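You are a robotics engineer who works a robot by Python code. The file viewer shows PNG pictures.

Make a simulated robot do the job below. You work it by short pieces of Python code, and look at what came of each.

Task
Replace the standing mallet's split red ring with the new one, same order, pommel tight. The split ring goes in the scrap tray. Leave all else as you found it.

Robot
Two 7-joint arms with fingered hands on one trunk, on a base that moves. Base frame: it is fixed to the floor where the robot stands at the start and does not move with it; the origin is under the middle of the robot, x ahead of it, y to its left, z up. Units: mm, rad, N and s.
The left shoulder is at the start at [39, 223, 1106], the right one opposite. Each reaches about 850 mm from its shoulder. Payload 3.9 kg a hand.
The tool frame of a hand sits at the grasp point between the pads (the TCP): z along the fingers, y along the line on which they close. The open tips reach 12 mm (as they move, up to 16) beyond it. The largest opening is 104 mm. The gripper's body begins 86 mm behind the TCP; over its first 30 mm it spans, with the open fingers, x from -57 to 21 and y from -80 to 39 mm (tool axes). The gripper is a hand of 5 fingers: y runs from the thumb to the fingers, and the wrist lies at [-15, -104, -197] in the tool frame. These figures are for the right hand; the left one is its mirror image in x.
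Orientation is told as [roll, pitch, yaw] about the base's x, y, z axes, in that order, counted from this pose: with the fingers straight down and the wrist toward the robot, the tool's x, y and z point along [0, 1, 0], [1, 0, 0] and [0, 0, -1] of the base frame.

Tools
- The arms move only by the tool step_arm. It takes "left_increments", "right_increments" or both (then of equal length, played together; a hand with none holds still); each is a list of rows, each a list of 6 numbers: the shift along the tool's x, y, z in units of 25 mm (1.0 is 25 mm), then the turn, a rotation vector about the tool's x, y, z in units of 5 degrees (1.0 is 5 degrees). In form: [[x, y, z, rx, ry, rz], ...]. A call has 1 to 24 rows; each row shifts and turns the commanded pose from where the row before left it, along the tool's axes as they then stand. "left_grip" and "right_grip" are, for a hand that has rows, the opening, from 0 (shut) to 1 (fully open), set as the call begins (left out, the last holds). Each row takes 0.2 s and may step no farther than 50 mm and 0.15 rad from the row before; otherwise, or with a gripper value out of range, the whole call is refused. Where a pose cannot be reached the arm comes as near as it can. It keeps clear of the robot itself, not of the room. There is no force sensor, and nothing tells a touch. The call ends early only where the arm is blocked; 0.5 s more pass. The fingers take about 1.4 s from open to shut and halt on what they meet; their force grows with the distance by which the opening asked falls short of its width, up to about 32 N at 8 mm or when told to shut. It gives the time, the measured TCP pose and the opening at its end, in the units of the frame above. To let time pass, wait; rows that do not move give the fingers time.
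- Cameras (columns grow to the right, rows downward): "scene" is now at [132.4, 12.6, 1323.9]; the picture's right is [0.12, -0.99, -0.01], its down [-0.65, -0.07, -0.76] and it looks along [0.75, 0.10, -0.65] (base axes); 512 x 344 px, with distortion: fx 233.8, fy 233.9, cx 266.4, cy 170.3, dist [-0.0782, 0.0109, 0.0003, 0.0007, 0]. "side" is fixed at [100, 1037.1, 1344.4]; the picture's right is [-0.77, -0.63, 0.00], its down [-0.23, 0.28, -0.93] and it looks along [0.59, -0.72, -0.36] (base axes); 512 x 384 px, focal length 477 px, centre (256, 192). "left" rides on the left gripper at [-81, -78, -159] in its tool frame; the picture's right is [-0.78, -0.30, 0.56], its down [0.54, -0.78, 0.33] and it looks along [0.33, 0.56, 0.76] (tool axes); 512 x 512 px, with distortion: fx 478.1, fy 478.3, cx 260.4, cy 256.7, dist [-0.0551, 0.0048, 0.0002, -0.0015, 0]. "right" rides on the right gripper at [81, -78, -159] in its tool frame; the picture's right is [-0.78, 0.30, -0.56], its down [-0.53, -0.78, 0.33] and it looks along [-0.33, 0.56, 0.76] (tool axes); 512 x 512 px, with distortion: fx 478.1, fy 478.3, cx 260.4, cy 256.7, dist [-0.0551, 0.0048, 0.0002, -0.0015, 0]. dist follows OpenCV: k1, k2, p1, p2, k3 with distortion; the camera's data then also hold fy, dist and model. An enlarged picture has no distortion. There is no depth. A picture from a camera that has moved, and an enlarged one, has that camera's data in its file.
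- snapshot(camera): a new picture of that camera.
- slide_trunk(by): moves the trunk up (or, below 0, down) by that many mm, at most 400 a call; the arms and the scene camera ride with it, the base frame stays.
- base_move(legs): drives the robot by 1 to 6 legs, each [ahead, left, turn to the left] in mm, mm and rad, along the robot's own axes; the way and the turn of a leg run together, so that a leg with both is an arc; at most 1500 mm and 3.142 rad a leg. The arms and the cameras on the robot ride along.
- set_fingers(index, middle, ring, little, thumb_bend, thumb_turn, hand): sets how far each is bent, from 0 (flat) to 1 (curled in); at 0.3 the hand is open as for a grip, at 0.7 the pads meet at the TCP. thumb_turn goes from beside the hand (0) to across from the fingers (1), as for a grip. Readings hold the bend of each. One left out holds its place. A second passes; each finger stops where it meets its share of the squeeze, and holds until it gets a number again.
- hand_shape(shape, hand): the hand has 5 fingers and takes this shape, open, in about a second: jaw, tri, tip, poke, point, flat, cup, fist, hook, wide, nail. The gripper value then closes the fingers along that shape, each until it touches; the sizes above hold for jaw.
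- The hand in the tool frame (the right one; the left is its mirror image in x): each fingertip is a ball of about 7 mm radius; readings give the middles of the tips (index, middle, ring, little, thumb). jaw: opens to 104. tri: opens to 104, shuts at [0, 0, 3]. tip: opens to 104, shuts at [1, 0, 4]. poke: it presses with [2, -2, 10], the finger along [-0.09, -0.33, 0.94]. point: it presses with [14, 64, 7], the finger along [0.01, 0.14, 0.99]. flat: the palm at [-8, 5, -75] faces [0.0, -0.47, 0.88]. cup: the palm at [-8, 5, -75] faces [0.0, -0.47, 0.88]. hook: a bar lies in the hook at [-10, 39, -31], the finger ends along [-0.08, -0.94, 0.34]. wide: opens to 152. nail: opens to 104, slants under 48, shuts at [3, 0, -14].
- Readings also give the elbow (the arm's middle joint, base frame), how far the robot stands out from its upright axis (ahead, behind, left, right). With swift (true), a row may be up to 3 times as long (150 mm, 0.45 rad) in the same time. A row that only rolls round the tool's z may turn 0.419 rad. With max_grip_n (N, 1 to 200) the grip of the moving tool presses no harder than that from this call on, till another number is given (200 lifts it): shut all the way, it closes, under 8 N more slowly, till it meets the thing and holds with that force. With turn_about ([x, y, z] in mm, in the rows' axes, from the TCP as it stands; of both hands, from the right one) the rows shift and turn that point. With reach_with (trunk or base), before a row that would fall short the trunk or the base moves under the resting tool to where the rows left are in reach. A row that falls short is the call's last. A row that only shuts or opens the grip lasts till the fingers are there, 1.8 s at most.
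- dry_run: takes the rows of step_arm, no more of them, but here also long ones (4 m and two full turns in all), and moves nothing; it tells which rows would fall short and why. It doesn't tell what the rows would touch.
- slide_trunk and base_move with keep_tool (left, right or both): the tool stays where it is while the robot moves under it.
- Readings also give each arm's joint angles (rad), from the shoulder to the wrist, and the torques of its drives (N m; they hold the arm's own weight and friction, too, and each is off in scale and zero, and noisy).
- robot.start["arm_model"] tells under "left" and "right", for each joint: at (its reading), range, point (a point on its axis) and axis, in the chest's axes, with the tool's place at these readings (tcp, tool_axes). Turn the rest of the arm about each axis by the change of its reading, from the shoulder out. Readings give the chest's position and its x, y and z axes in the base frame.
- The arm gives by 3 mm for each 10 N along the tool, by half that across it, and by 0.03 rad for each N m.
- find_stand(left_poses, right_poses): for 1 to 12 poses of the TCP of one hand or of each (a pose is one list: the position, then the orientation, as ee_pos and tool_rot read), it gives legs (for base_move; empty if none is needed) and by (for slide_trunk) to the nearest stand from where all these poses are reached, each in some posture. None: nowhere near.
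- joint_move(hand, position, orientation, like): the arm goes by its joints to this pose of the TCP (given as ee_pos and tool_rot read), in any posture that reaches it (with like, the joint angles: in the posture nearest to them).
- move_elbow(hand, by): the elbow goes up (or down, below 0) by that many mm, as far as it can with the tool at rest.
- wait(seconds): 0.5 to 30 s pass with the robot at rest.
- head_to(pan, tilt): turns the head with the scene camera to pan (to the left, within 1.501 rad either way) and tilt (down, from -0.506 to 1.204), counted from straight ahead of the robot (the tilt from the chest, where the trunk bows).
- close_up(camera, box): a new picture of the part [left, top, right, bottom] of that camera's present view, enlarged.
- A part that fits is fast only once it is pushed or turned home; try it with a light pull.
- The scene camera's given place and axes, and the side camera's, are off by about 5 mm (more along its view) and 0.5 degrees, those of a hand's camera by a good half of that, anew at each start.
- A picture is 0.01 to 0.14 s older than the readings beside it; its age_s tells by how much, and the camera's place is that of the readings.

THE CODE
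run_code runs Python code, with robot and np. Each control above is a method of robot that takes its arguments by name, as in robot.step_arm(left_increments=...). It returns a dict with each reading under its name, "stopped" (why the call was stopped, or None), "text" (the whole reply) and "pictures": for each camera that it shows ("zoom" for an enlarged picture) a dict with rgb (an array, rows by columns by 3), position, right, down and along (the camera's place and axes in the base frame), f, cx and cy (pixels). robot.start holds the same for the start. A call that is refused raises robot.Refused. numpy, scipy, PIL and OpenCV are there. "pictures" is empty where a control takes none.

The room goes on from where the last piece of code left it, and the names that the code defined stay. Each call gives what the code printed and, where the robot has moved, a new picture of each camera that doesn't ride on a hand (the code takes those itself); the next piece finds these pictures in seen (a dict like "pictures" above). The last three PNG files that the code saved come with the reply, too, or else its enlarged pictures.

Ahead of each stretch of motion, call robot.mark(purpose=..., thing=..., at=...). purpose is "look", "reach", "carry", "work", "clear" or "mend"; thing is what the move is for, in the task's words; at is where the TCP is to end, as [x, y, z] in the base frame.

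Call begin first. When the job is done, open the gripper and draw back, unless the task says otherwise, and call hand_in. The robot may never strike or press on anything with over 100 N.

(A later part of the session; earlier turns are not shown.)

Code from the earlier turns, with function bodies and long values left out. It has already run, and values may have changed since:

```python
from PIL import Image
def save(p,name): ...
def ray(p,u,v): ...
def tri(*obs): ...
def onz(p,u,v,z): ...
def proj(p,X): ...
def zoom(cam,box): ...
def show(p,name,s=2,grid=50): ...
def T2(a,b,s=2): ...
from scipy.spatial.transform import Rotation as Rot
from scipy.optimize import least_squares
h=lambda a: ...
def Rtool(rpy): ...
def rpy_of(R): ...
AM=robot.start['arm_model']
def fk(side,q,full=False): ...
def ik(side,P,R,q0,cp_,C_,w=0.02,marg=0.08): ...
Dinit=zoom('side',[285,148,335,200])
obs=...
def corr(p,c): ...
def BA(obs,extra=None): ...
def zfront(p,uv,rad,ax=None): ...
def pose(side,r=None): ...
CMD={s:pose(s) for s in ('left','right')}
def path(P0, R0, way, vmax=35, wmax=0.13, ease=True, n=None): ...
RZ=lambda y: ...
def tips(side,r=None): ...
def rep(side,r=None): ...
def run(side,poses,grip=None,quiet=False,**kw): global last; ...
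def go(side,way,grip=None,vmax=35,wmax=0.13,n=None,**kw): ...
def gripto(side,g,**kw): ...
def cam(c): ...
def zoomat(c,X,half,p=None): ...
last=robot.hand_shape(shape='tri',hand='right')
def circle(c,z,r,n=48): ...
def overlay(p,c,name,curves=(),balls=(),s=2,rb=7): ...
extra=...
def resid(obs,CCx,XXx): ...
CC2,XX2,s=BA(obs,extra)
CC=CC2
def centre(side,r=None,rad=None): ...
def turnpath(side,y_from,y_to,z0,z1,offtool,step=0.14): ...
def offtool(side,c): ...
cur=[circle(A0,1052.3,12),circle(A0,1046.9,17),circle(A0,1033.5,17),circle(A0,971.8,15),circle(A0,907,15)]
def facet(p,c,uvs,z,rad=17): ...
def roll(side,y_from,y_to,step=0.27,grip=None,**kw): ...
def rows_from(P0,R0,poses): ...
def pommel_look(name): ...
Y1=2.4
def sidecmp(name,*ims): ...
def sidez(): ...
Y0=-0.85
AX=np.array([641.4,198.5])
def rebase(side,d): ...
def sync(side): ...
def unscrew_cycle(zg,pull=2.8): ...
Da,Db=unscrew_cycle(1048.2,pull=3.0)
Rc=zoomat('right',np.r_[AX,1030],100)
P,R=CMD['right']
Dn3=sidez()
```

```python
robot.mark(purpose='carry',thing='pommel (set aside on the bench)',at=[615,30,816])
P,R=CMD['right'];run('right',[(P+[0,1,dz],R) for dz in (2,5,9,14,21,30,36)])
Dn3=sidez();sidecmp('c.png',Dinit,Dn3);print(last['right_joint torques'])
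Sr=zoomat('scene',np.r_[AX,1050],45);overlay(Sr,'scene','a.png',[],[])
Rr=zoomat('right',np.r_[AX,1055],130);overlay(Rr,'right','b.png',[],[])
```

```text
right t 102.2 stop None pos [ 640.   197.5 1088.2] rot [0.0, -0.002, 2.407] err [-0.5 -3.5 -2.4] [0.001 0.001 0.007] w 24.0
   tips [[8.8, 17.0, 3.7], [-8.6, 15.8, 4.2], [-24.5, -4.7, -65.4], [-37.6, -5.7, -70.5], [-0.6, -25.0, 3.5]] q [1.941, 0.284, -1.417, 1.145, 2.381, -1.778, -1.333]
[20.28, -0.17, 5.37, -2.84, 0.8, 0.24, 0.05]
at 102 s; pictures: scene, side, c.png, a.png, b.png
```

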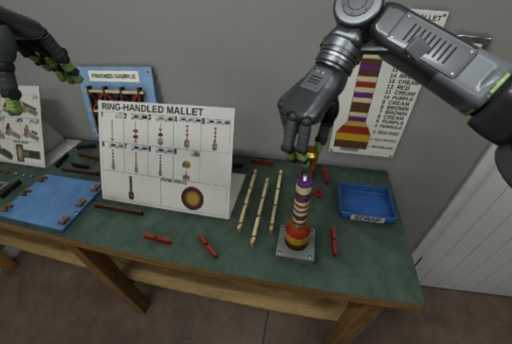

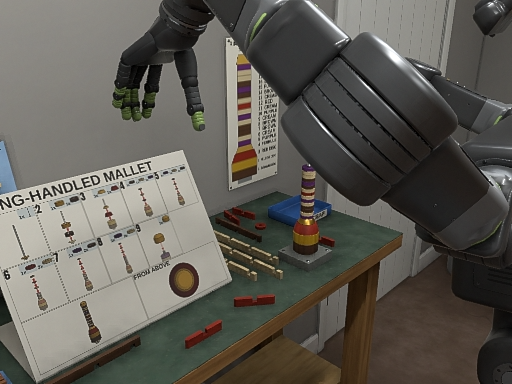

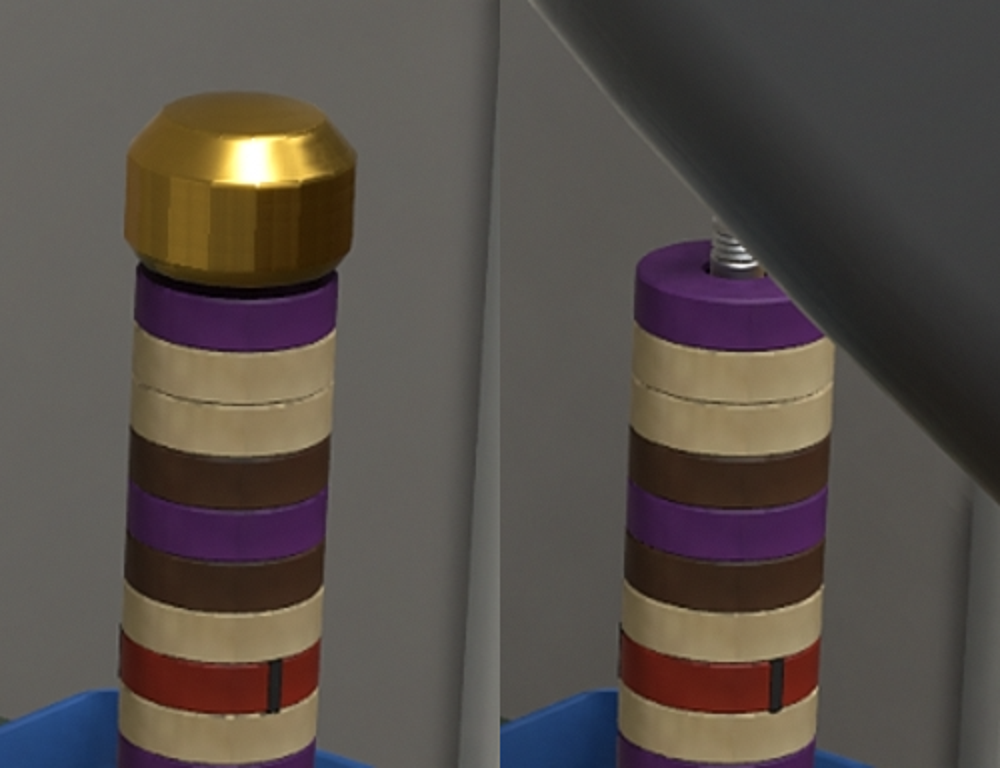

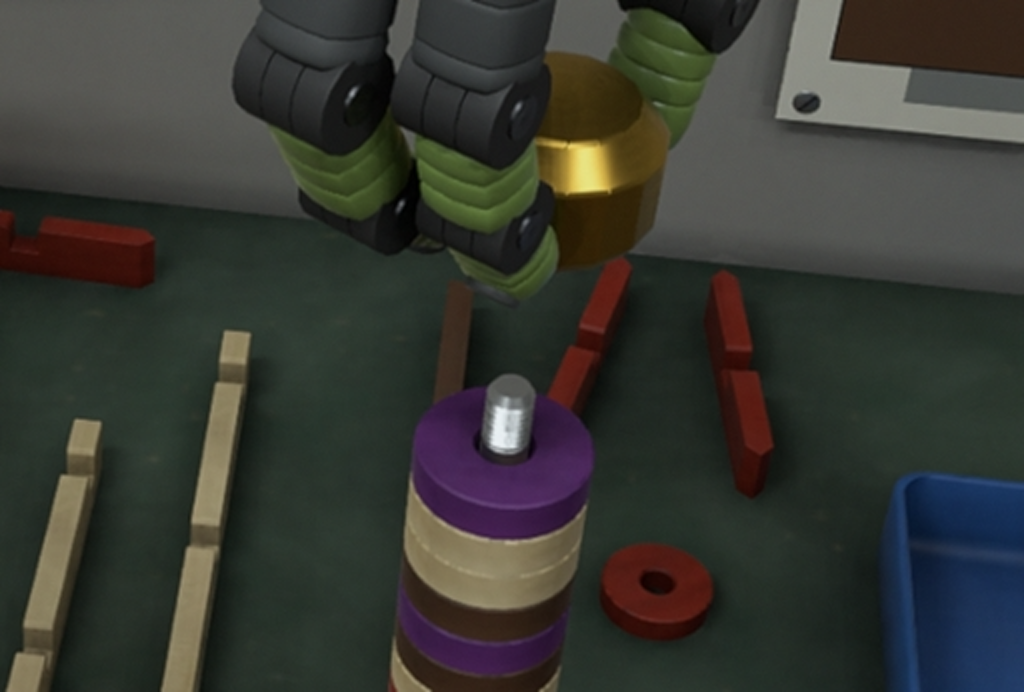

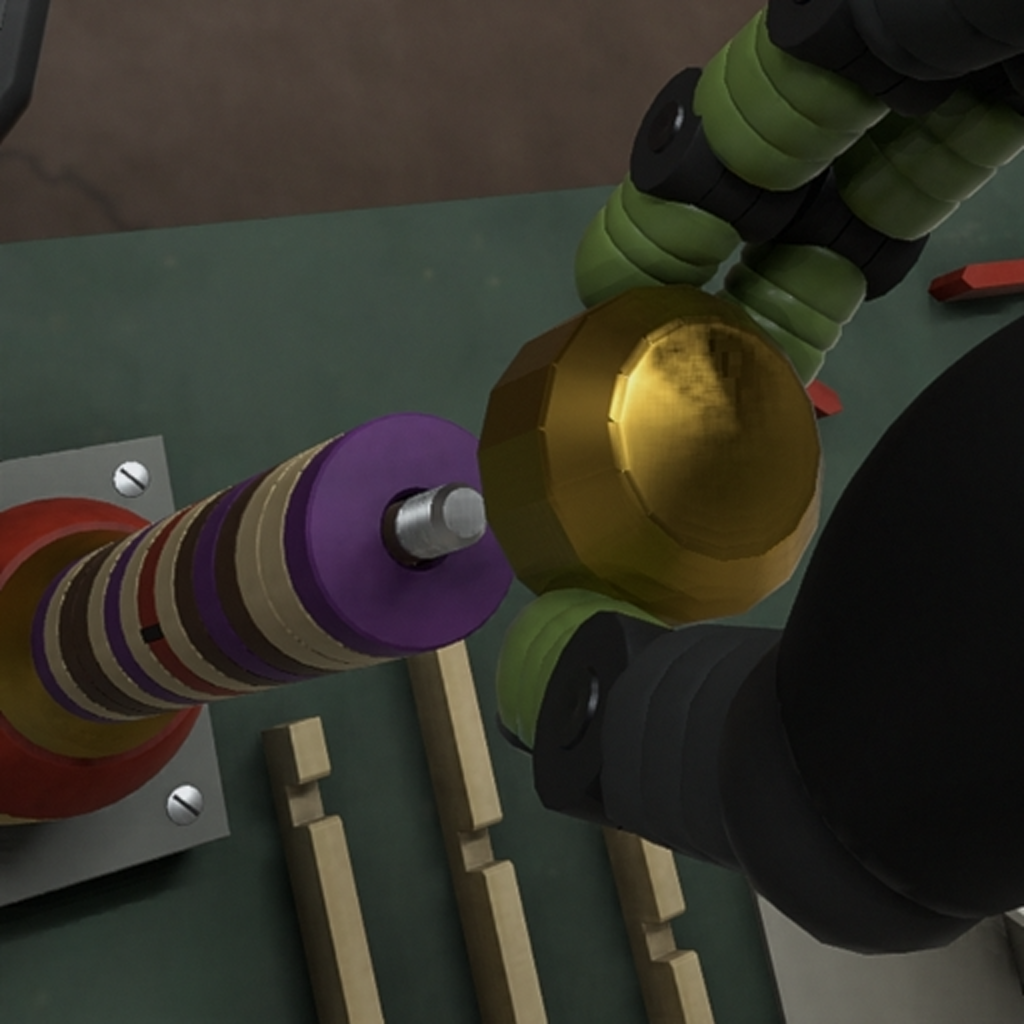

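```python
def T(*o): return tri(*[(corr(p,CC[c]),*h(uv)) for c,p,uv in o])
pt=T(('right',Rr,(717,437)),('scene',Sr,(579,101)));print('pommel top',pt)
print('rod tip',T(('right',Rr,(464,512)),('scene',Sr,(512,388))))
print('ring top',T(('right',Rr,(412,529)),('scene',Sr,(504,446))))
P,R=pose('right');print(R.T@(pt[0]-P))
print('screws',onz(corr(Rr,CC['right']),*h((131,479)),822.8),onz(corr(Rr,CC['right']),*h((184,805)),822.8),XX2['sFL'],XX2['sBL'])
c=pt[0]
cu=[circle(c,c[2],12),circle(c,c[2]-5.4,17),circle(c,c[2]-18.8,17)]
overlay(Rr,'right','a.png',cu,tips('right')[[0,1,4]]);overlay(Sr,'scene','b.png',cu,tips('right')[[0,1,4]])
```

```text
pommel top (array([ 641.3,  194.3, 1100.3]), [1.2, 1.2])
rod tip (array([ 640.2,  198. , 1042.6]), [0.1, 0.1])
ring top (array([ 640.2,  197.7, 1029.4]), [0.3, 0.3])
[  1.503  -3.085 -12.106]
screws [606.  236.4 822.8] [677.7 230.8 822.8] [608.435 237.472 822.678] [680.209 231.883 822.829]
at 102 s; pictures: a.png, b.png
```

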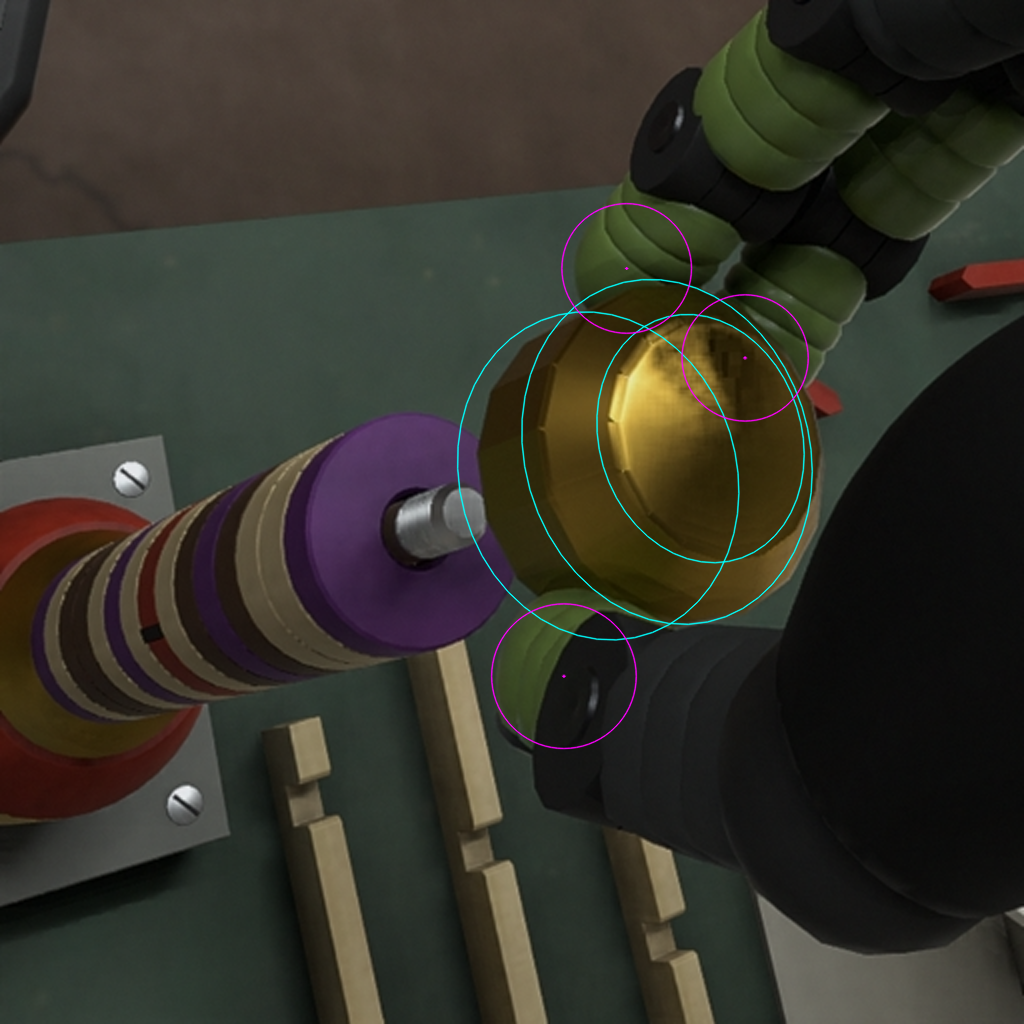

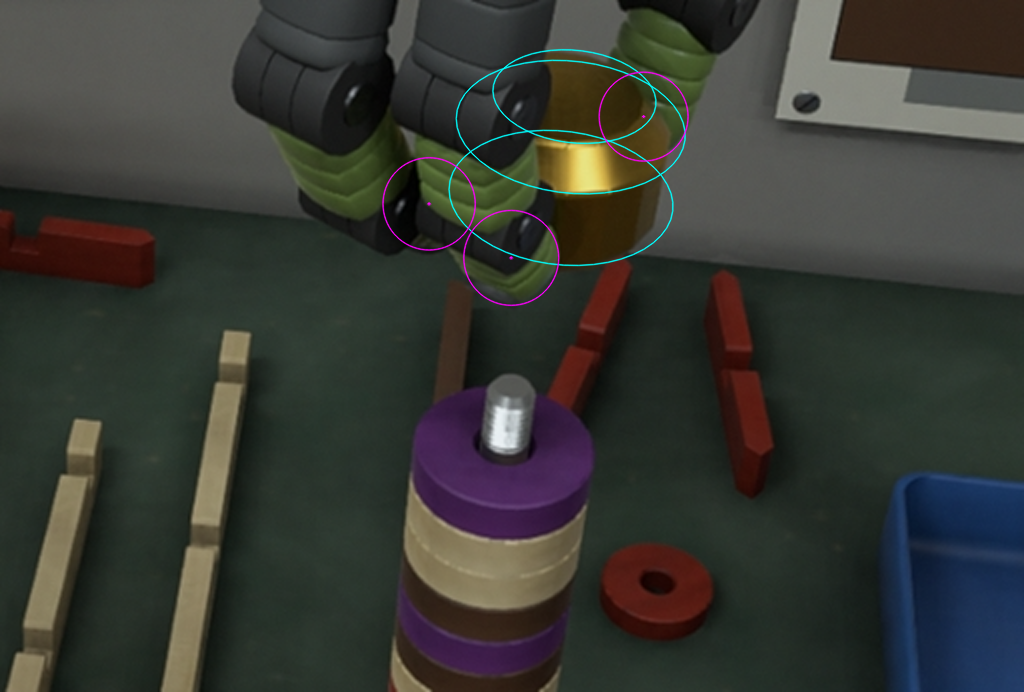

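```python
from scipy.interpolate import CubicSpline, PchipInterpolator
def spath(side,way,vmax=35,wmax=0.14,n=None,start=None):
    # way: list of (P, (roll,pitch,yaw)); smooth curve through them
    P0,R0=start or CMD[side];e0=rpy_of(R0)
    K=[np.r_[P0,e0]]+[np.r_[p,(e if np.ndim(e) else [0,0,e])] for p,e in way];K=np.array(K,float)
    L=[max(np.linalg.norm(b[:3]-a[:3])/vmax,np.linalg.norm(b[3:]-a[3:])/wmax,1e-3) for a,b in zip(K,K[1:])]
    f=PchipInterpolator(np.r_[0,np.cumsum(L)],K)
    u=np.linspace(0,sum(L),600);X=f(u)
    d=np.maximum(np.linalg.norm(np.diff(X[:,:3],axis=0),axis=1)/vmax,np.linalg.norm(np.diff(X[:,3:],axis=0),axis=1)/wmax)
    c=np.r_[0,np.cumsum(d+1e-9)];N=n or int(np.ceil(c[-1]))+2
    w=np.ones(N)
    if N>=5:w[0]=0.4;w[1]=0.8;w[-1]=0.25;w[-2]=0.65
    s=np.cumsum(w)/w.sum()*c[-1]
    return [(x[:3],Rtool(x[3:])) for x in f(np.interp(s,c,u))]
rebase('right',[-0.5,-3.0,-2.0])
PP=np.array([630.,20.])
ps=spath('right',[([636,140,1082],2.05),([631,50,990],1.5),(np.r_[PP,880],1.2),(np.r_[PP,822],1.2)],vmax=30)
print(len(ps),robot.dry_run(right_increments=rows_from(*CMD['right'],ps))['text'])
run('right',ps+[ps[-1]])
Rr2=zoomat('right',np.r_[PP,815],110);overlay(Rr2,'right','a.png',[],tips('right')[[0,1,4]])
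Sr2=zoomat('scene',np.r_[PP,815],42);overlay(Sr2,'scene','b.png',[],tips('right')[[0,1,4]])
Dr2=zoomat('side',np.r_[PP,815],42);overlay(Dr2,'side','c.png',[],tips('right')[[0,1,4]])
```

```text
15 every row is in reach
right fingertips at the last pose, as now bent (base frame): [[629.0, 40.0, 817.0], [645.0, 33.0, 817.0], [653.0, 7.0, 886.0], [664.0, 2.0, 891.0], [624.0, -3.0, 818.0]]
right t 105.5 stop None pos [630.5  20.6 820.7] rot [0.001, -0.001, 1.207] err [ 0.5  0.6 -1.3] [0.001 0.001 0.007] w 23.9
   tips [[9.1, 16.1, 3.4], [-8.6, 15.8, 4.2], [-24.5, -4.7, -65.4], [-37.6, -5.7, -70.5], [-0.6, -25.0, 3.5]] q [1.609, 1.087, -1.768, 1.894, 1.803, -0.763, -0.569]
at 105 s; pictures: scene, side, a.png, b.png, c.png
```

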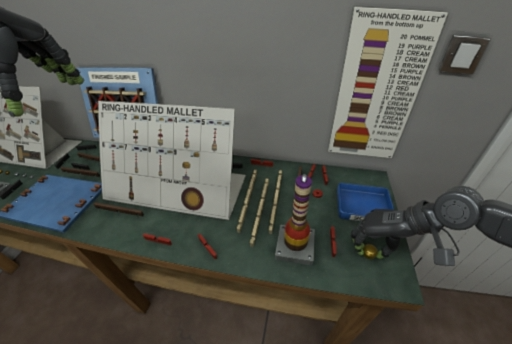

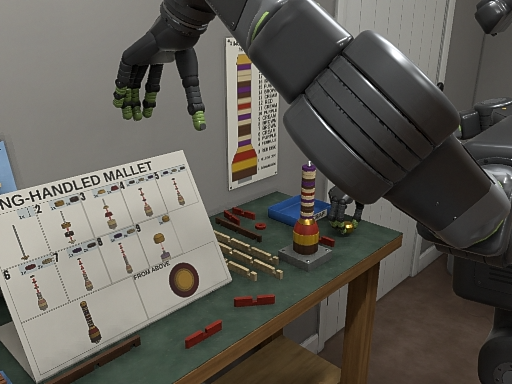

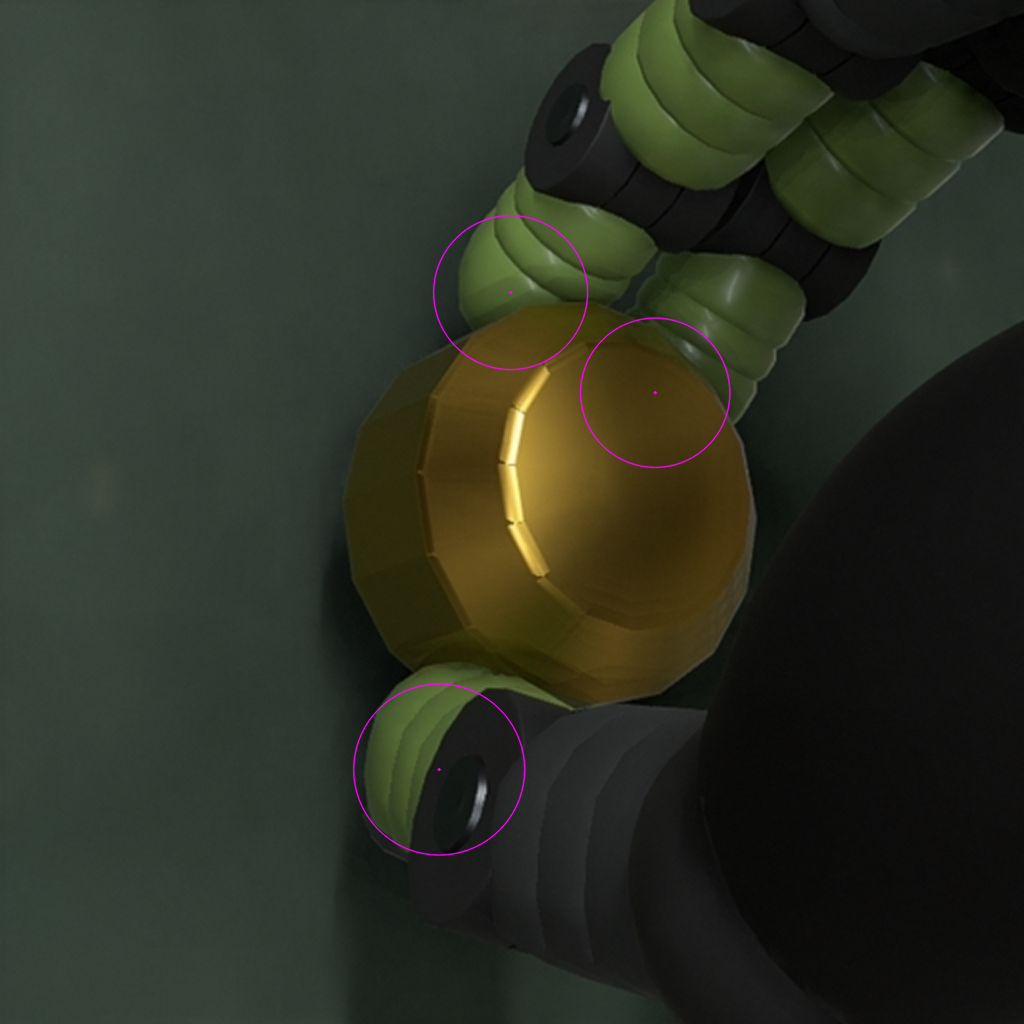

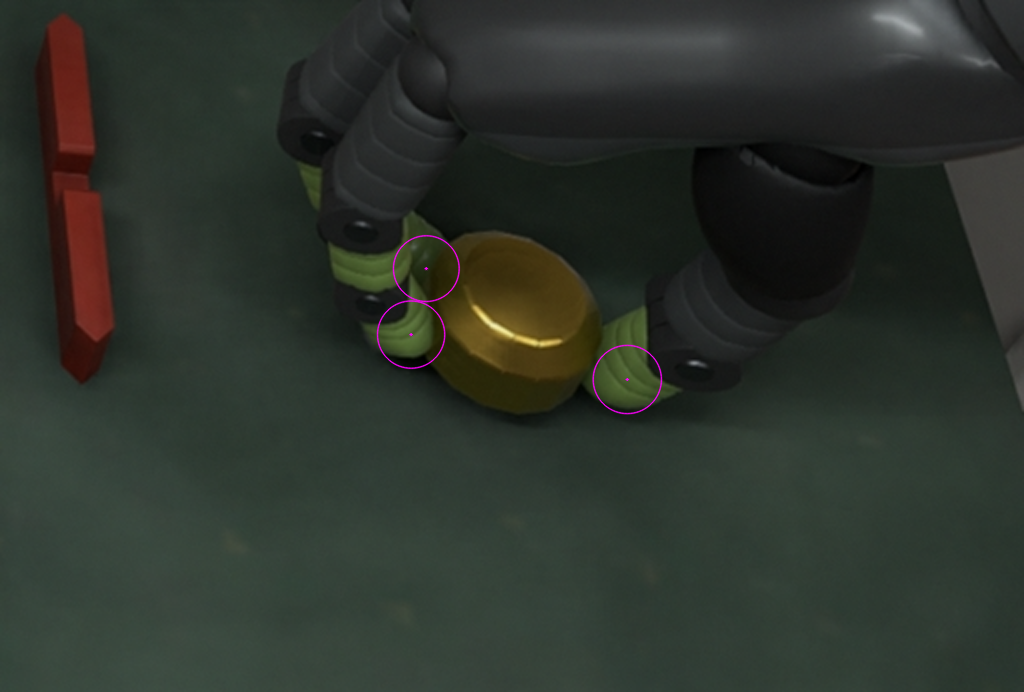

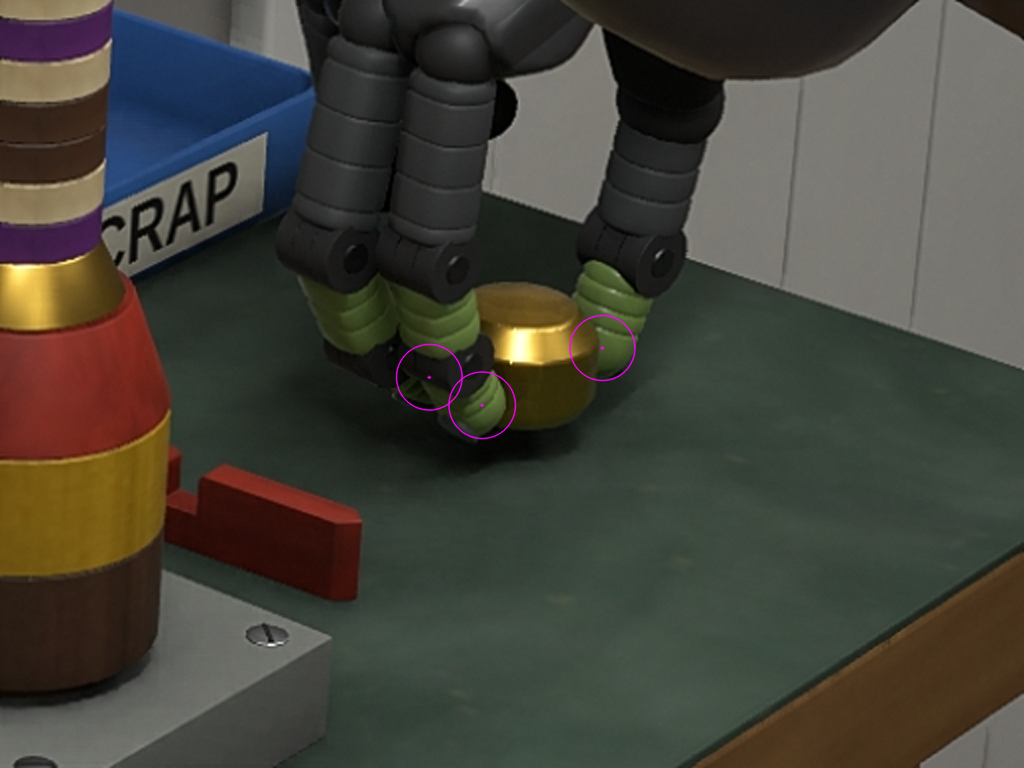

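```python
P,R=CMD['right'];run('right',[(P-[0,0,dz],R) for dz in (3,6,8,9,9)]);print(last['right_joint torques'])
Dr3=zoomat('side',np.r_[PP,815],42);overlay(Dr3,'side','c.png',[],tips('right')[[0,1,4]])
```

```text
right t 106.5 stop None pos [632.   20.5 812.1] rot [0.001, -0.001, 1.207] err [ 2.   0.5 -0.9] [0.001 0.001 0.007] w 24.0
   tips [[9.1, 16.1, 3.4], [-8.6, 15.8, 4.2], [-24.5, -4.7, -65.4], [-37.6, -5.7, -70.5], [-0.6, -23.9, 2.8]] q [1.588, 1.084, -1.77, 1.881, 1.799, -0.749, -0.585]
[12.98, -1.07, 5.88, -1.59, 0.13, 0.86, 0.03]
at 107 s; pictures: scene, side, c.png
```

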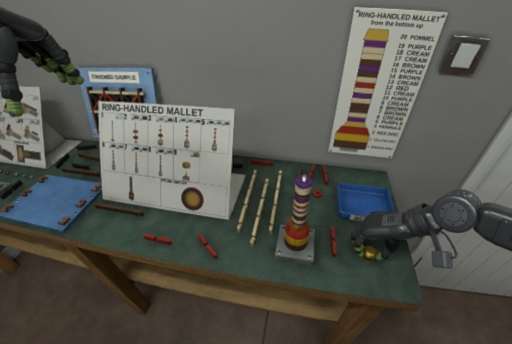

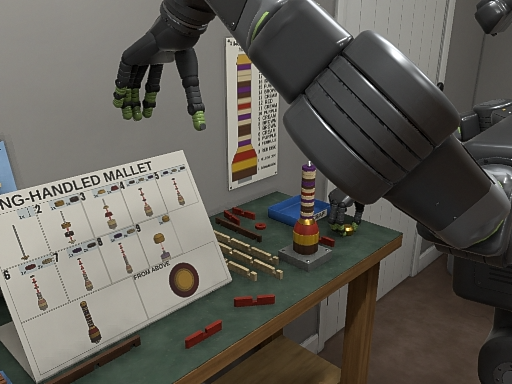

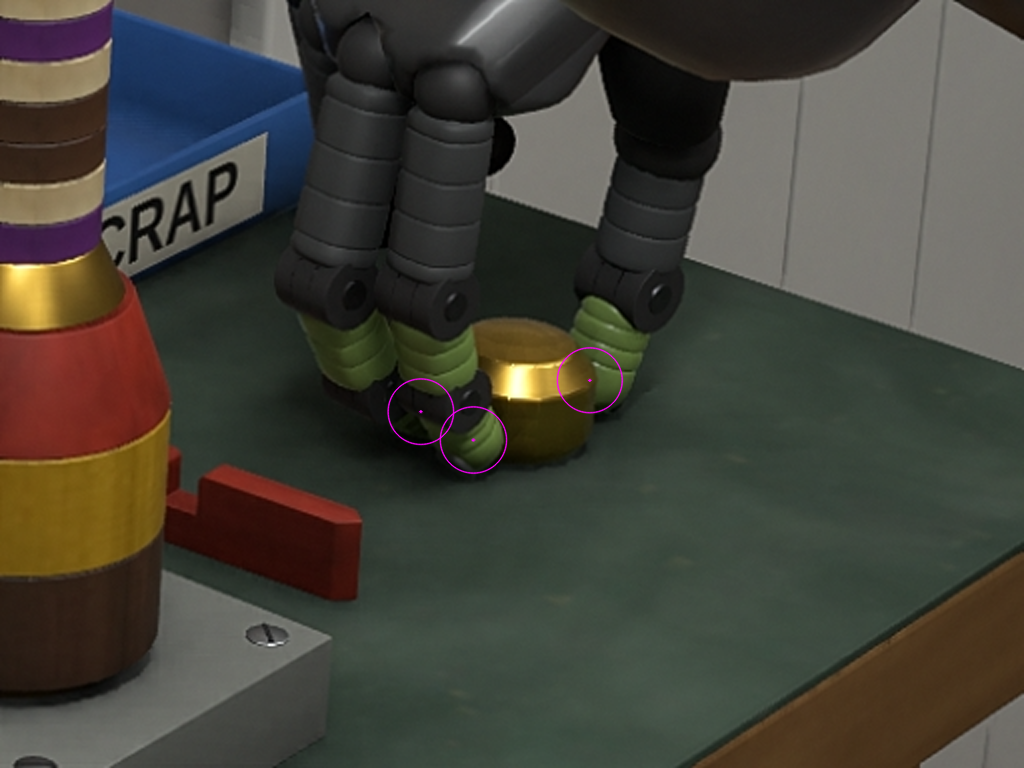

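```python
def run2(pl,pr,gl=None,gr=None,**kw):
    global last
    n=max(len(pl),len(pr));pl=pl+[pl[-1]]*(n-len(pl));pr=pr+[pr[-1]]*(n-len(pr))
    for i in range(0,n,24):
        a=dict(left_increments=rows_from(*CMD['left'],pl[i:i+24]),right_increments=rows_from(*CMD['right'],pr[i:i+24]),**kw)
        if i==0 and gl is not None:a['left_grip']=gl
        if i==0 and gr is not None:a['right_grip']=gr
        last=robot.step_arm(**a);CMD['left']=pl[i:i+24][-1];CMD['right']=pr[i:i+24][-1]
        if last['stopped']:print('STOPPED',last['text']);break
    rep('left');rep('right')
robot.mark(purpose='clear',thing='pommel',at=[632,0,1070])
P,R=CMD['right'];run('right',[(P+[0,0,1],R)]*3,grip=0.5)
last=robot.hand_shape(shape='tri',hand='left');sync('left');rep('left')
AX=np.array([641.0,198.0])
EL=[-0.07,0,-1.5]
pl=spath('left',[([625,330,1150],[-0.03,0,-1.1]),(np.r_[AX,1085],EL),(np.r_[AX,1062],EL)],vmax=35)
pr=spath('right',[(np.r_[PP,860],1.2),([632,0,1070],1.45)],vmax=30,n=len(pl)-2)
print(len(pl),robot.dry_run(left_increments=rows_from(*CMD['left'],pl))['text'])
robot.mark(purpose='reach',thing='the seven rings above the split ring',at=[641,198,981])
run2(pl+[pl[-1]],pr,gl=0.55)
La=zoomat('left',np.r_[AX,1020],140);overlay(La,'left','a.png',[circle(AX,1029,15),circle(AX,971.8,15),circle(AX,1042.3,3)],tips('left')[[0,1,4]])
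Sa2=zoomat('scene',np.r_[AX,1060],70);overlay(Sa2,'scene','b.png',[circle(AX,1029,15),circle(AX,971.8,15),circle(AX,1042.3,3)],tips('left')[[0,1,4]])
```

```text
right t 108.8 stop None pos [632.5  20.8 812.3] rot [0.001, -0.001, 1.207] err [ 2.5  0.8 -1.7] [0.001 0.001 0.007] w 52.3
   tips [[9.4, 32.9, 3.9], [-7.4, 32.9, 4.2], [-25.1, -7.5, -56.1], [-36.1, -7.8, -61.8], [-0.1, -34.0, 3.3]] q [1.588, 1.082, -1.77, 1.88, 1.799, -0.749, -0.585]
left t 109.7 stop None pos [ 611.2  605.9 1206.5] rot [-0.002, 0.002, -0.002] err [0. 0. 0.] [0. 0. 0.] w 102.2
   tips [[-8.3, 57.6, 2.7], [8.9, 59.2, 3.4], [24.7, -6.8, -52.3], [36.9, -8.7, -57.0], [-0.3, -58.9, 1.8]] q [0.056, 2.087, 0.609, 1.695, 1.946, -1.384, 0.408]
16 left hand would fall short: row 13, 14 (row 13: joint 2 at its end (1 is at the shoulder); short by 34.0 mm and 0.087 rad; another posture of the arm reaches the last pose; with reach_with the robot looks for a place from which the rows are in reach)
left fingertips at the last pose, as now bent (base frame): [[635.0, 139.0, 1061.0], [653.0, 140.0, 1059.0], [668.0, 207.0, 1114.0], [680.0, 210.0, 1118.0], [636.0, 257.0, 1062.0]]
left t 113.8 stop None pos [ 631.8  253.5 1131.5] rot [-0.051, 0.0, -1.335] err [-9.2 55.5 69.5] [ 0.003 -0.019  0.165] w 55.9
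   tips [[-9.2, 35.0, 4.0], [8.8, 36.3, 3.5], [24.5, -7.0, -55.2], [37.2, -8.4, -62.0], [-0.2, -36.2, 2.9]] q [-0.941, 2.555, 1.536, 1.597, 2.244, -1.199, -0.271]
right t 113.8 stop None pos [ 632.8    2.4 1064.7] rot [-0.002, -0.002, 1.443] err [ 0.8  2.4 -5.3] [ 0.002 -0.002 -0.007] w 52.3
   tips [[9.4, 32.9, 3.9], [-7.4, 32.9, 4.2], [-25.1, -7.5, -56.1], [-36.6, -9.2, -61.2], [-0.1, -34.0, 3.3]] q [2.019, 1.025, -1.541, 1.686, 2.224, -1.384, -0.724]
at 114 s; pictures: scene, side, a.png, b.png
```

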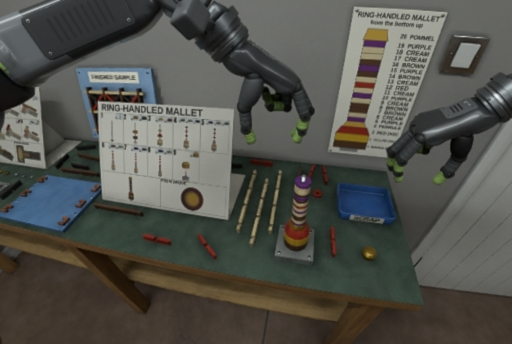

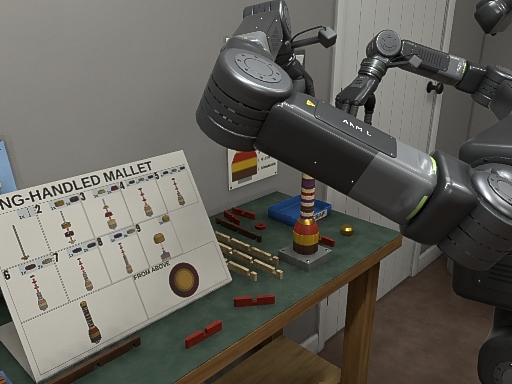

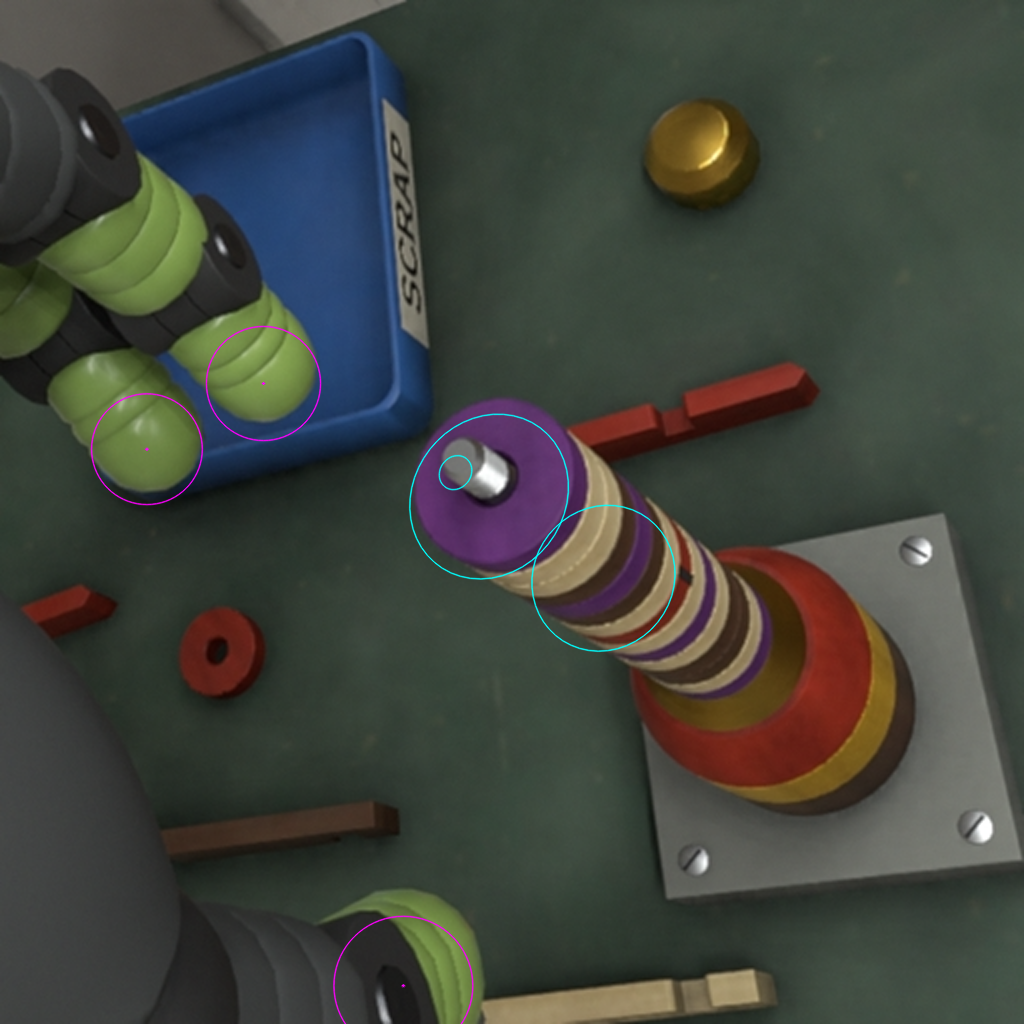

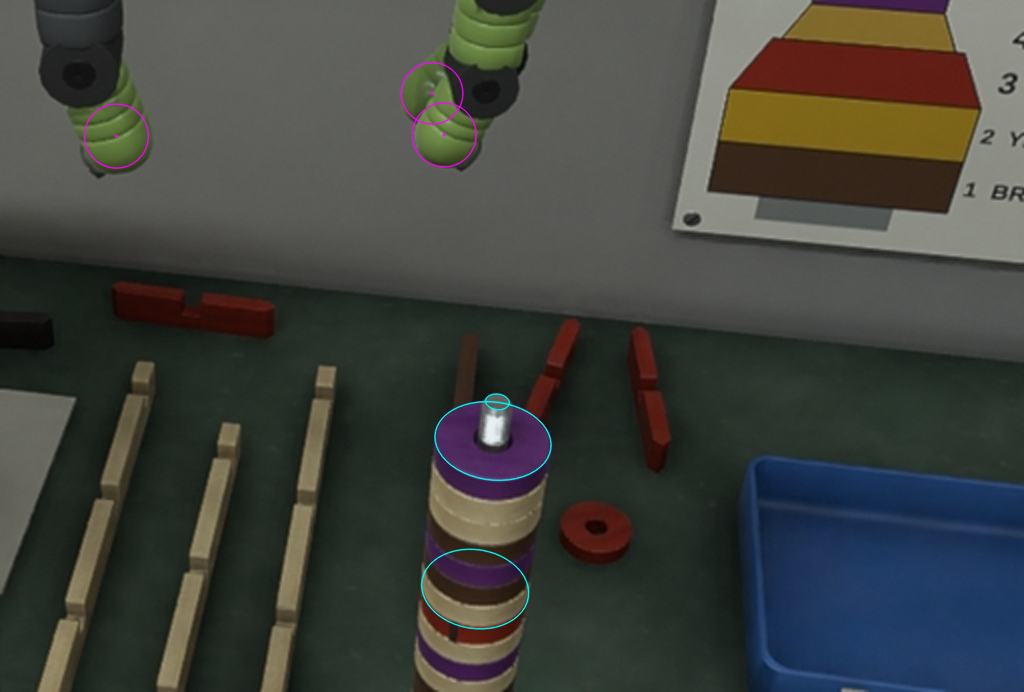

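```python
sync('left');sync('right')
def chest(): return np.array(last['chest position']),np.array(last['chest axes']).T
cp_,C_=chest();print(cp_,last['left_elbow'])
ql=np.array(last['left_joint angles'])
def best(side,P,R,q0,cp_,C_):
    rng=np.array(AM[side]['range']);Pc=C_.T@(np.array(P)-cp_);Rc=C_.T@R
    def f(q):
        p,r=fk(side,q);m=np.minimum(q-rng[:,0],rng[:,1]-q)
        return np.r_[(p-Pc)/10,10*Rot.from_matrix(r@Rc.T).as_rotvec(),0.3*np.exp(-m/0.15),0.01*(q-q0)]
    s=least_squares(f,q0);q=s.x;return q.round(2),round(float(np.minimum(q-rng[:,0],rng[:,1]-q).min()),2)
for yaw in (-1.5,-1.2,-0.9,-0.6,-0.3,0):
    print(yaw,[best('left',np.r_[AX,z],Rtool([-0.07,0,yaw]),ql,cp_,C_) for z in (980,1065)])
    ps=spath('left',[(np.r_[AX,1085],[-0.07,0,yaw]),(np.r_[AX,980],[-0.07,0,yaw])])
    print('   ',robot.dry_run(left_increments=rows_from(*CMD['left'],ps))['text'].split('\n')[0])
```

```text
[ 187.3  220.7 1108. ] [471.5, 607.9, 1247.5]
-1.5 [(array([-1.14,  2.67,  1.34,  1.65,  2.21, -0.89, -0.48]), -0.1), (array([-1.07,  2.68,  1.49,  1.55,  2.25, -1.09, -0.43]), -0.12)]
    left hand would fall short: row 1, 2, 3 (row 1: joint 2 at its end (1 is at the shoulder); short by 10.0 mm and 0.035 rad; another posture of the arm reaches the last pose; with reach_with the robot looks for a place from which the rows are in reach)
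-1.2 [(array([-1.1 ,  2.63,  1.33,  1.78,  1.93, -0.79,  0.01]), -0.07), (array([-1.04,  2.64,  1.48,  1.68,  2.04, -0.99, -0.01]), -0.08)]
    left hand would fall short: row 1, 2, 3 (row 1: joint 2 at its end (1 is at the shoulder); short by 9.0 mm and 0.017 rad; another posture of the arm reaches the last pose; with reach_with the robot looks for a place from which the rows are in reach)
-0.9 [(array([-1.09,  2.62,  1.34,  1.89,  1.61, -0.82,  0.56]), -0.06), (array([-1.01,  2.63,  1.5 ,  1.79,  1.79, -1.  ,  0.46]), -0.06)]
    left hand would fall short: row 2, 3, 4 (row 2: joint 2 at its end (1 is at the shoulder); short by 15.0 mm and 0.105 rad; another posture of the arm reaches the last pose; with reach_with the robot looks for a place from which the rows are in reach)
-0.6 [(array([-1.1 ,  2.65,  1.38,  1.96,  1.36, -0.98,  1.03]), -0.08), (array([-1.  ,  2.65,  1.52,  1.86,  1.57, -1.11,  0.9 ]), -0.09)]
    left hand would fall short: row 2, 3, 4, 5, 6 (row 2: joint 2 at its end (1 is at the shoulder); short by 5.0 mm and 0.052 rad; another posture of the arm reaches the last pose; with reach_with the robot looks for a place from which the rows are in reach)
-0.3 [(array([-1.13,  2.7 ,  1.43,  2.  ,  1.23, -1.19,  1.4 ]), -0.13), (array([-1.  ,  2.7 ,  1.55,  1.9 ,  1.44, -1.28,  1.27]), -0.14)]
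    left hand would fall short: row 4, 5, 6, 7, 8 (row 4: joint 2 at its end (1 is at the shoulder); short by 10.0 mm and 0.122 rad; another posture of the arm reaches the last pose; with reach_with the robot looks for a place from which the rows are in reach)
0 [(array([-1.16,  2.76,  1.48,  2.  ,  1.18, -1.4 ,  1.7 ]), -0.2), (array([-1.  ,  2.76,  1.56,  1.9 ,  1.39, -1.44,  1.58]), -0.2)]
    left hand would fall short: row 4, 5, 6, 7, 8, 9, 10 (row 4: joint 2 at its end (1 is at the shoulder); short by 3.0 mm and 0.052 rad; another posture of the arm reaches the last pose; with reach_with the robot looks for a place from which the rows are in reach)
at 114 s; pictures: scene, side
```

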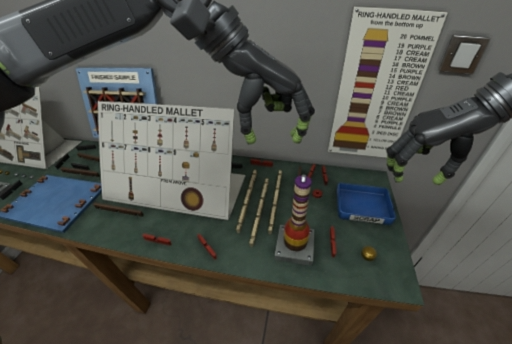

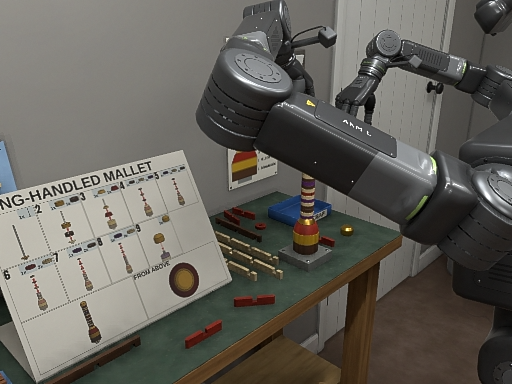

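```python
qr=np.array(last['right_joint angles'])
for dy in (-60,-90,-120,-150):
    c=cp_+[0,dy,0]
    print(dy)
    for yaw in (-1.5,-1.2):
        print('  L',yaw,[best('left',np.r_[AX,z],Rtool([-0.07,0,yaw]),ql,c,C_) for z in (980,1065)])
    print('  R',[best('right',np.r_[AX,1045],RZ(y),q0,c,C_) for y,q0 in ((-0.85,np.array([2.4,0.1,-1.95,1.66,1.8,-1.65,2.2])),(2.4,np.array([1.85,.3,-1.4,1.2,2.3,-1.7,-1.33])))],best('right',[829,134,800],RZ(0.8),qr,c,C_))
Rz=cam('right');Lz=cam('left');Image.fromarray(np.hstack([Lz['rgb'],Rz['rgb']])).save('a.png')
print(onz(corr(Rr,CC['right']),*h((45,60)),300),onz(corr(Rr,CC['right']),*h((45,60)),0),onz(corr(Rr,CC['right']),*h((45,60)),700))
```

```text
-60
  L -1.5 [(array([-1.04,  2.54,  1.21,  1.7 ,  2.34, -0.9 , -0.64]), 0.02), (array([-1.  ,  2.55,  1.39,  1.6 ,  2.35, -1.11, -0.56]), 0.02)]
  L -1.2 [(array([-1.  ,  2.5 ,  1.19,  1.83,  2.09, -0.76, -0.17]), 0.07), (array([-0.95,  2.5 ,  1.37,  1.74,  2.16, -0.99, -0.15]), 0.07)]
  R [(array([ 2.42, -0.11, -1.97,  1.49,  1.86, -1.65,  2.21]), 0.29), (array([ 1.93,  0.15, -1.56,  1.09,  2.42, -1.63, -1.37]), 0.38)] (array([ 1.56,  0.3 , -1.75,  1.06,  1.61, -0.7 , -0.04]), 0.7)
-90
  L -1.5 [(array([-1.  ,  2.48,  1.14,  1.72,  2.4 , -0.91, -0.73]), 0.08), (array([-0.95,  2.49,  1.32,  1.62,  2.4 , -1.13, -0.63]), 0.08)]
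  L -1.2 [(array([-0.95,  2.43,  1.11,  1.85,  2.16, -0.76, -0.28]), 0.13), (array([-0.9 ,  2.43,  1.3 ,  1.75,  2.22, -0.99, -0.24]), 0.14)]
  R [(array([ 2.37, -0.18, -1.92,  1.38,  1.84, -1.71,  2.21]), 0.22), (array([ 1.93,  0.06, -1.55,  1.01,  2.41, -1.62, -1.36]), 0.38)] (array([ 1.55,  0.22, -1.73,  1.01,  1.57, -0.71, -0.01]), 0.62)
-120
  L -1.5 [(array([-0.95,  2.42,  1.07,  1.72,  2.45, -0.93, -0.81]), 0.14), (array([-0.91,  2.42,  1.26,  1.63,  2.44, -1.15, -0.7 ]), 0.14)]
  L -1.2 [(array([-0.89,  2.37,  1.04,  1.86,  2.23, -0.76, -0.38]), 0.19), (array([-0.85,  2.37,  1.23,  1.76,  2.27, -1.  , -0.32]), 0.2)]
  R [(array([ 2.31, -0.26, -1.87,  1.26,  1.79, -1.77,  2.19]), 0.14), (array([ 1.93, -0.04, -1.55,  0.91,  2.41, -1.63, -1.37]), 0.36)] (array([ 1.53,  0.14, -1.7 ,  0.95,  1.53, -0.73,  0.02]), 0.55)
-150
  L -1.5 [(array([-0.91,  2.37,  1.02,  1.73,  2.49, -0.96, -0.89]), 0.2), (array([-0.88,  2.37,  1.21,  1.63,  2.48, -1.18, -0.77]), 0.2)]
  L -1.2 [(array([-0.84,  2.31,  0.97,  1.86,  2.29, -0.78, -0.48]), 0.25), (array([-0.81,  2.31,  1.17,  1.76,  2.32, -1.02, -0.41]), 0.26)]
  R [(array([ 2.25, -0.35, -1.8 ,  1.12,  1.72, -1.84,  2.17]), 0.05), (array([ 1.93, -0.14, -1.55,  0.78,  2.41, -1.64, -1.38]), 0.26)] (array([ 1.51,  0.06, -1.64,  0.87,  1.48, -0.76,  0.03]), 0.46)
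[329.  427.1 300. ] [228.9 534.4   0. ] [462.5 284.1 700. ]
at 114 s; pictures: a.png
```

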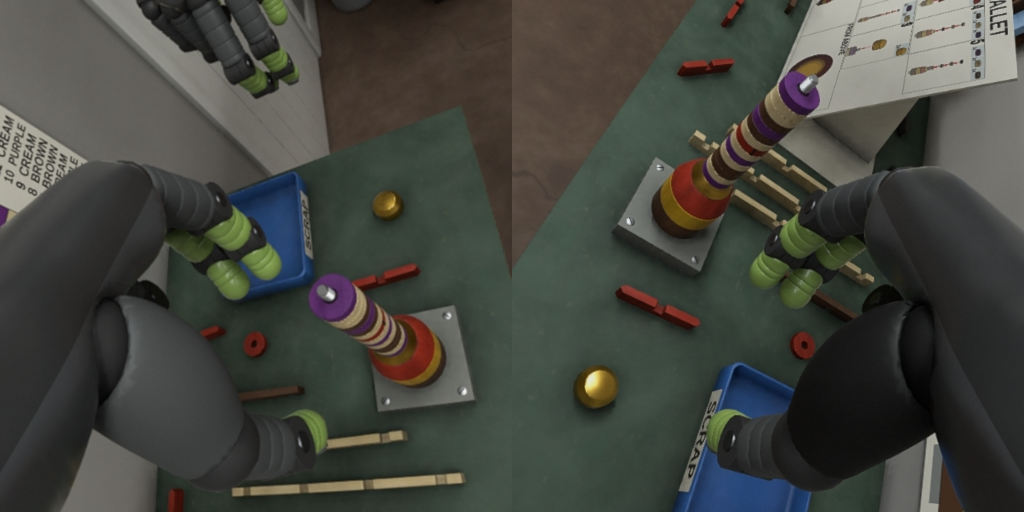

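```python
tpl=tips('left')
obs['ring']+=[('left',La,(217,650))];obs['sFR']+=[('left',La,(916,551)),];obs['sFL']+=[('left',La,(976,828)),('right',Rr,(131,479))];obs['sBL']+=[('left',La,(694,860)),('right',Rr,(184,805))]
obs['split']+=[('left',La,(686,574))];obs['pFR']+=[('left',La,(944,514))];obs['pBL']+=[('left',La,(668,898))]
obs['rod']=[('left',La,(459,455)),('right',Rr,(464,512)),('scene',Sr,(512,388)),('scene',Sa2,(497,404))]
extra+=[('left',La,(263,374),tpl[0]),('left',La,(147,442),tpl[1]),('scene',Sa2,(446,137),tpl[0]),('scene',Sa2,(117,139),tpl[4])]
CC,XX,s=BA(obs,extra);print(CC,{k:v.round(1) for k,v in XX.items()},np.sqrt(np.mean(s.fun[24:]**2)),s.fun[-16:])
robot.mark(purpose='reach',thing='the seven rings above the split ring',at=[641,198,981])
last=robot.base_move(legs=[[0,-90,0]],keep_tool='both');print(last['stopped'],last['robot x, y, heading']);rep('left');rep('right');sync('left');sync('right')
EL=[-0.07,0,-1.25]
ps=spath('left',[(np.r_[AX,1085],EL),(np.r_[AX,980],EL)])
print(robot.dry_run(left_increments=rows_from(*CMD['left'],ps))['text'])
```

```text
{'scene': array([  2.362,  -2.775, -10.351,   0.002,   0.003,   0.003]), 'side': array([-1.   , -1.812, -4.437,  0.001, -0.   , -0.002]), 'right': array([ 3.156,  0.001,  0.385,  0.005, -0.003, -0.002]), 'left': array([ 0.708,  0.344,  1.755, -0.006, -0.004,  0.001])} {'ring': array([828.1, 132.4, 808.9]), 'sFL': array([607.2, 236.9, 822.4]), 'sFR': array([601.8, 165.1, 822.6]), 'sBL': array([679.1, 231.2, 822.3]), 'sBR': array([674.1, 160. , 821.9]), 'split': array([626.7, 203.6, 968.2]), 'ptop': array([ 640.9,  197.8, 1052.4]), 'pFR': array([592.4, 156.6, 821.8]), 'pBL': array([688.7, 239.2, 821.3]), 'rod': array([ 640.3,  197.8, 1042.6])} 0.6791895686621391 [ 0.18   0.336  0.932  1.17   0.074  0.008 -0.392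  1.457  0.151 -0.832 -0.161 -1.268 -0.882 -0.369  0.245 -0.755]
None [185.3, 133.5, -0.013]
left t 116.3 stop None pos [ 631.8  258.2 1130. ] rot [-0.051, -0.002, -1.337] err [ 0.   4.7 -1.5] [-0.002 -0.    -0.002] w 55.9
   tips [[-9.2, 35.0, 4.0], [8.8, 36.3, 3.5], [24.5, -7.0, -55.2], [37.2, -8.4, -62.0], [-0.2, -36.2, 2.9]] q [-0.953, 2.346, 1.552, 1.632, 2.271, -1.314, -0.405]
right t 116.3 stop None pos [ 632.3    4.7 1063.6] rot [-0.002, 0.0, 1.441] err [-0.5  2.3 -1.1] [-0.002  0.    -0.002] w 52.3
   tips [[9.4, 32.9, 3.9], [-7.4, 32.9, 4.2], [-25.1, -7.5, -56.1], [-36.6, -9.2, -61.2], [-0.1, -34.0, 3.3]] q [2.014, 0.848, -1.538, 1.738, 2.166, -1.25, -0.534]
every row is in reach
left fingertips at the last pose, as now bent (base frame): [[642.0, 159.0, 977.0], [660.0, 164.0, 976.0], [665.0, 211.0, 1034.0], [677.0, 216.0, 1040.0], [629.0, 230.0, 978.0]]
at 116 s; pictures: scene, side
```

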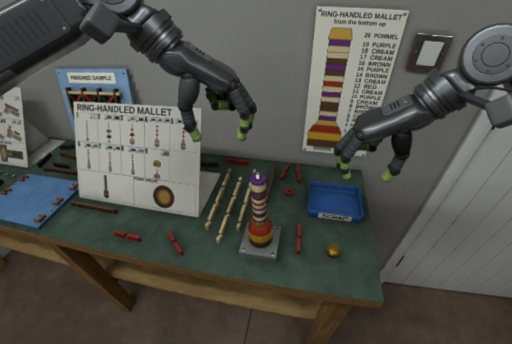

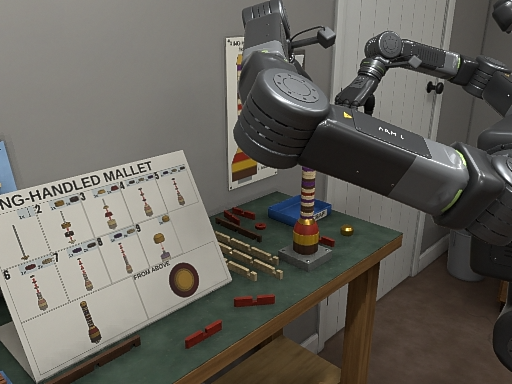

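```python
def safe(side,ps):
    t=robot.dry_run(**{side+'_increments':rows_from(*CMD[side],ps[:24])})['text']
    if not t.startswith('every row'): raise RuntimeError(t)
    return ps
AX=np.array([640.4,197.8])
ps=safe('left',spath('left',[(np.r_[AX,1075],EL),(np.r_[AX,1020],EL)],vmax=22))
run('left',ps+[ps[-1]])
def stackcur(ax=None,dz=0): 
    ax=AX if ax is None else ax
    return [circle(ax,1029+dz,15),circle(ax,972.3+dz,15),circle(AX,1042.5,3)]
Lb=zoomat('left',np.r_[AX,1010],120);overlay(Lb,'left','a.png',stackcur(),tips('left')[[0,1,4]],rb=6)
Sb2=zoomat('scene',np.r_[AX,1030],62);overlay(Sb2,'scene','b.png',stackcur(),tips('left'),rb=6)
Db2=zoomat('side',np.r_[AX,1010],42);overlay(Db2,'side','c.png',stackcur(),tips('left'),rb=6)
```

```text
left t 119.2 stop None pos [ 638.4  194.4 1021.8] rot [-0.071, -0.002, -1.252] err [-2.  -3.4  1.8] [-0.002  0.    -0.002] w 55.9
   tips [[-9.2, 35.0, 4.0], [8.8, 36.3, 3.5], [24.5, -7.0, -55.2], [37.2, -8.4, -62.0], [-0.2, -36.2, 2.9]] q [-0.984, 2.438, 1.281, 1.798, 2.168, -0.913, -0.276]
at 119 s; pictures: scene, side, a.png, b.png, c.png
```

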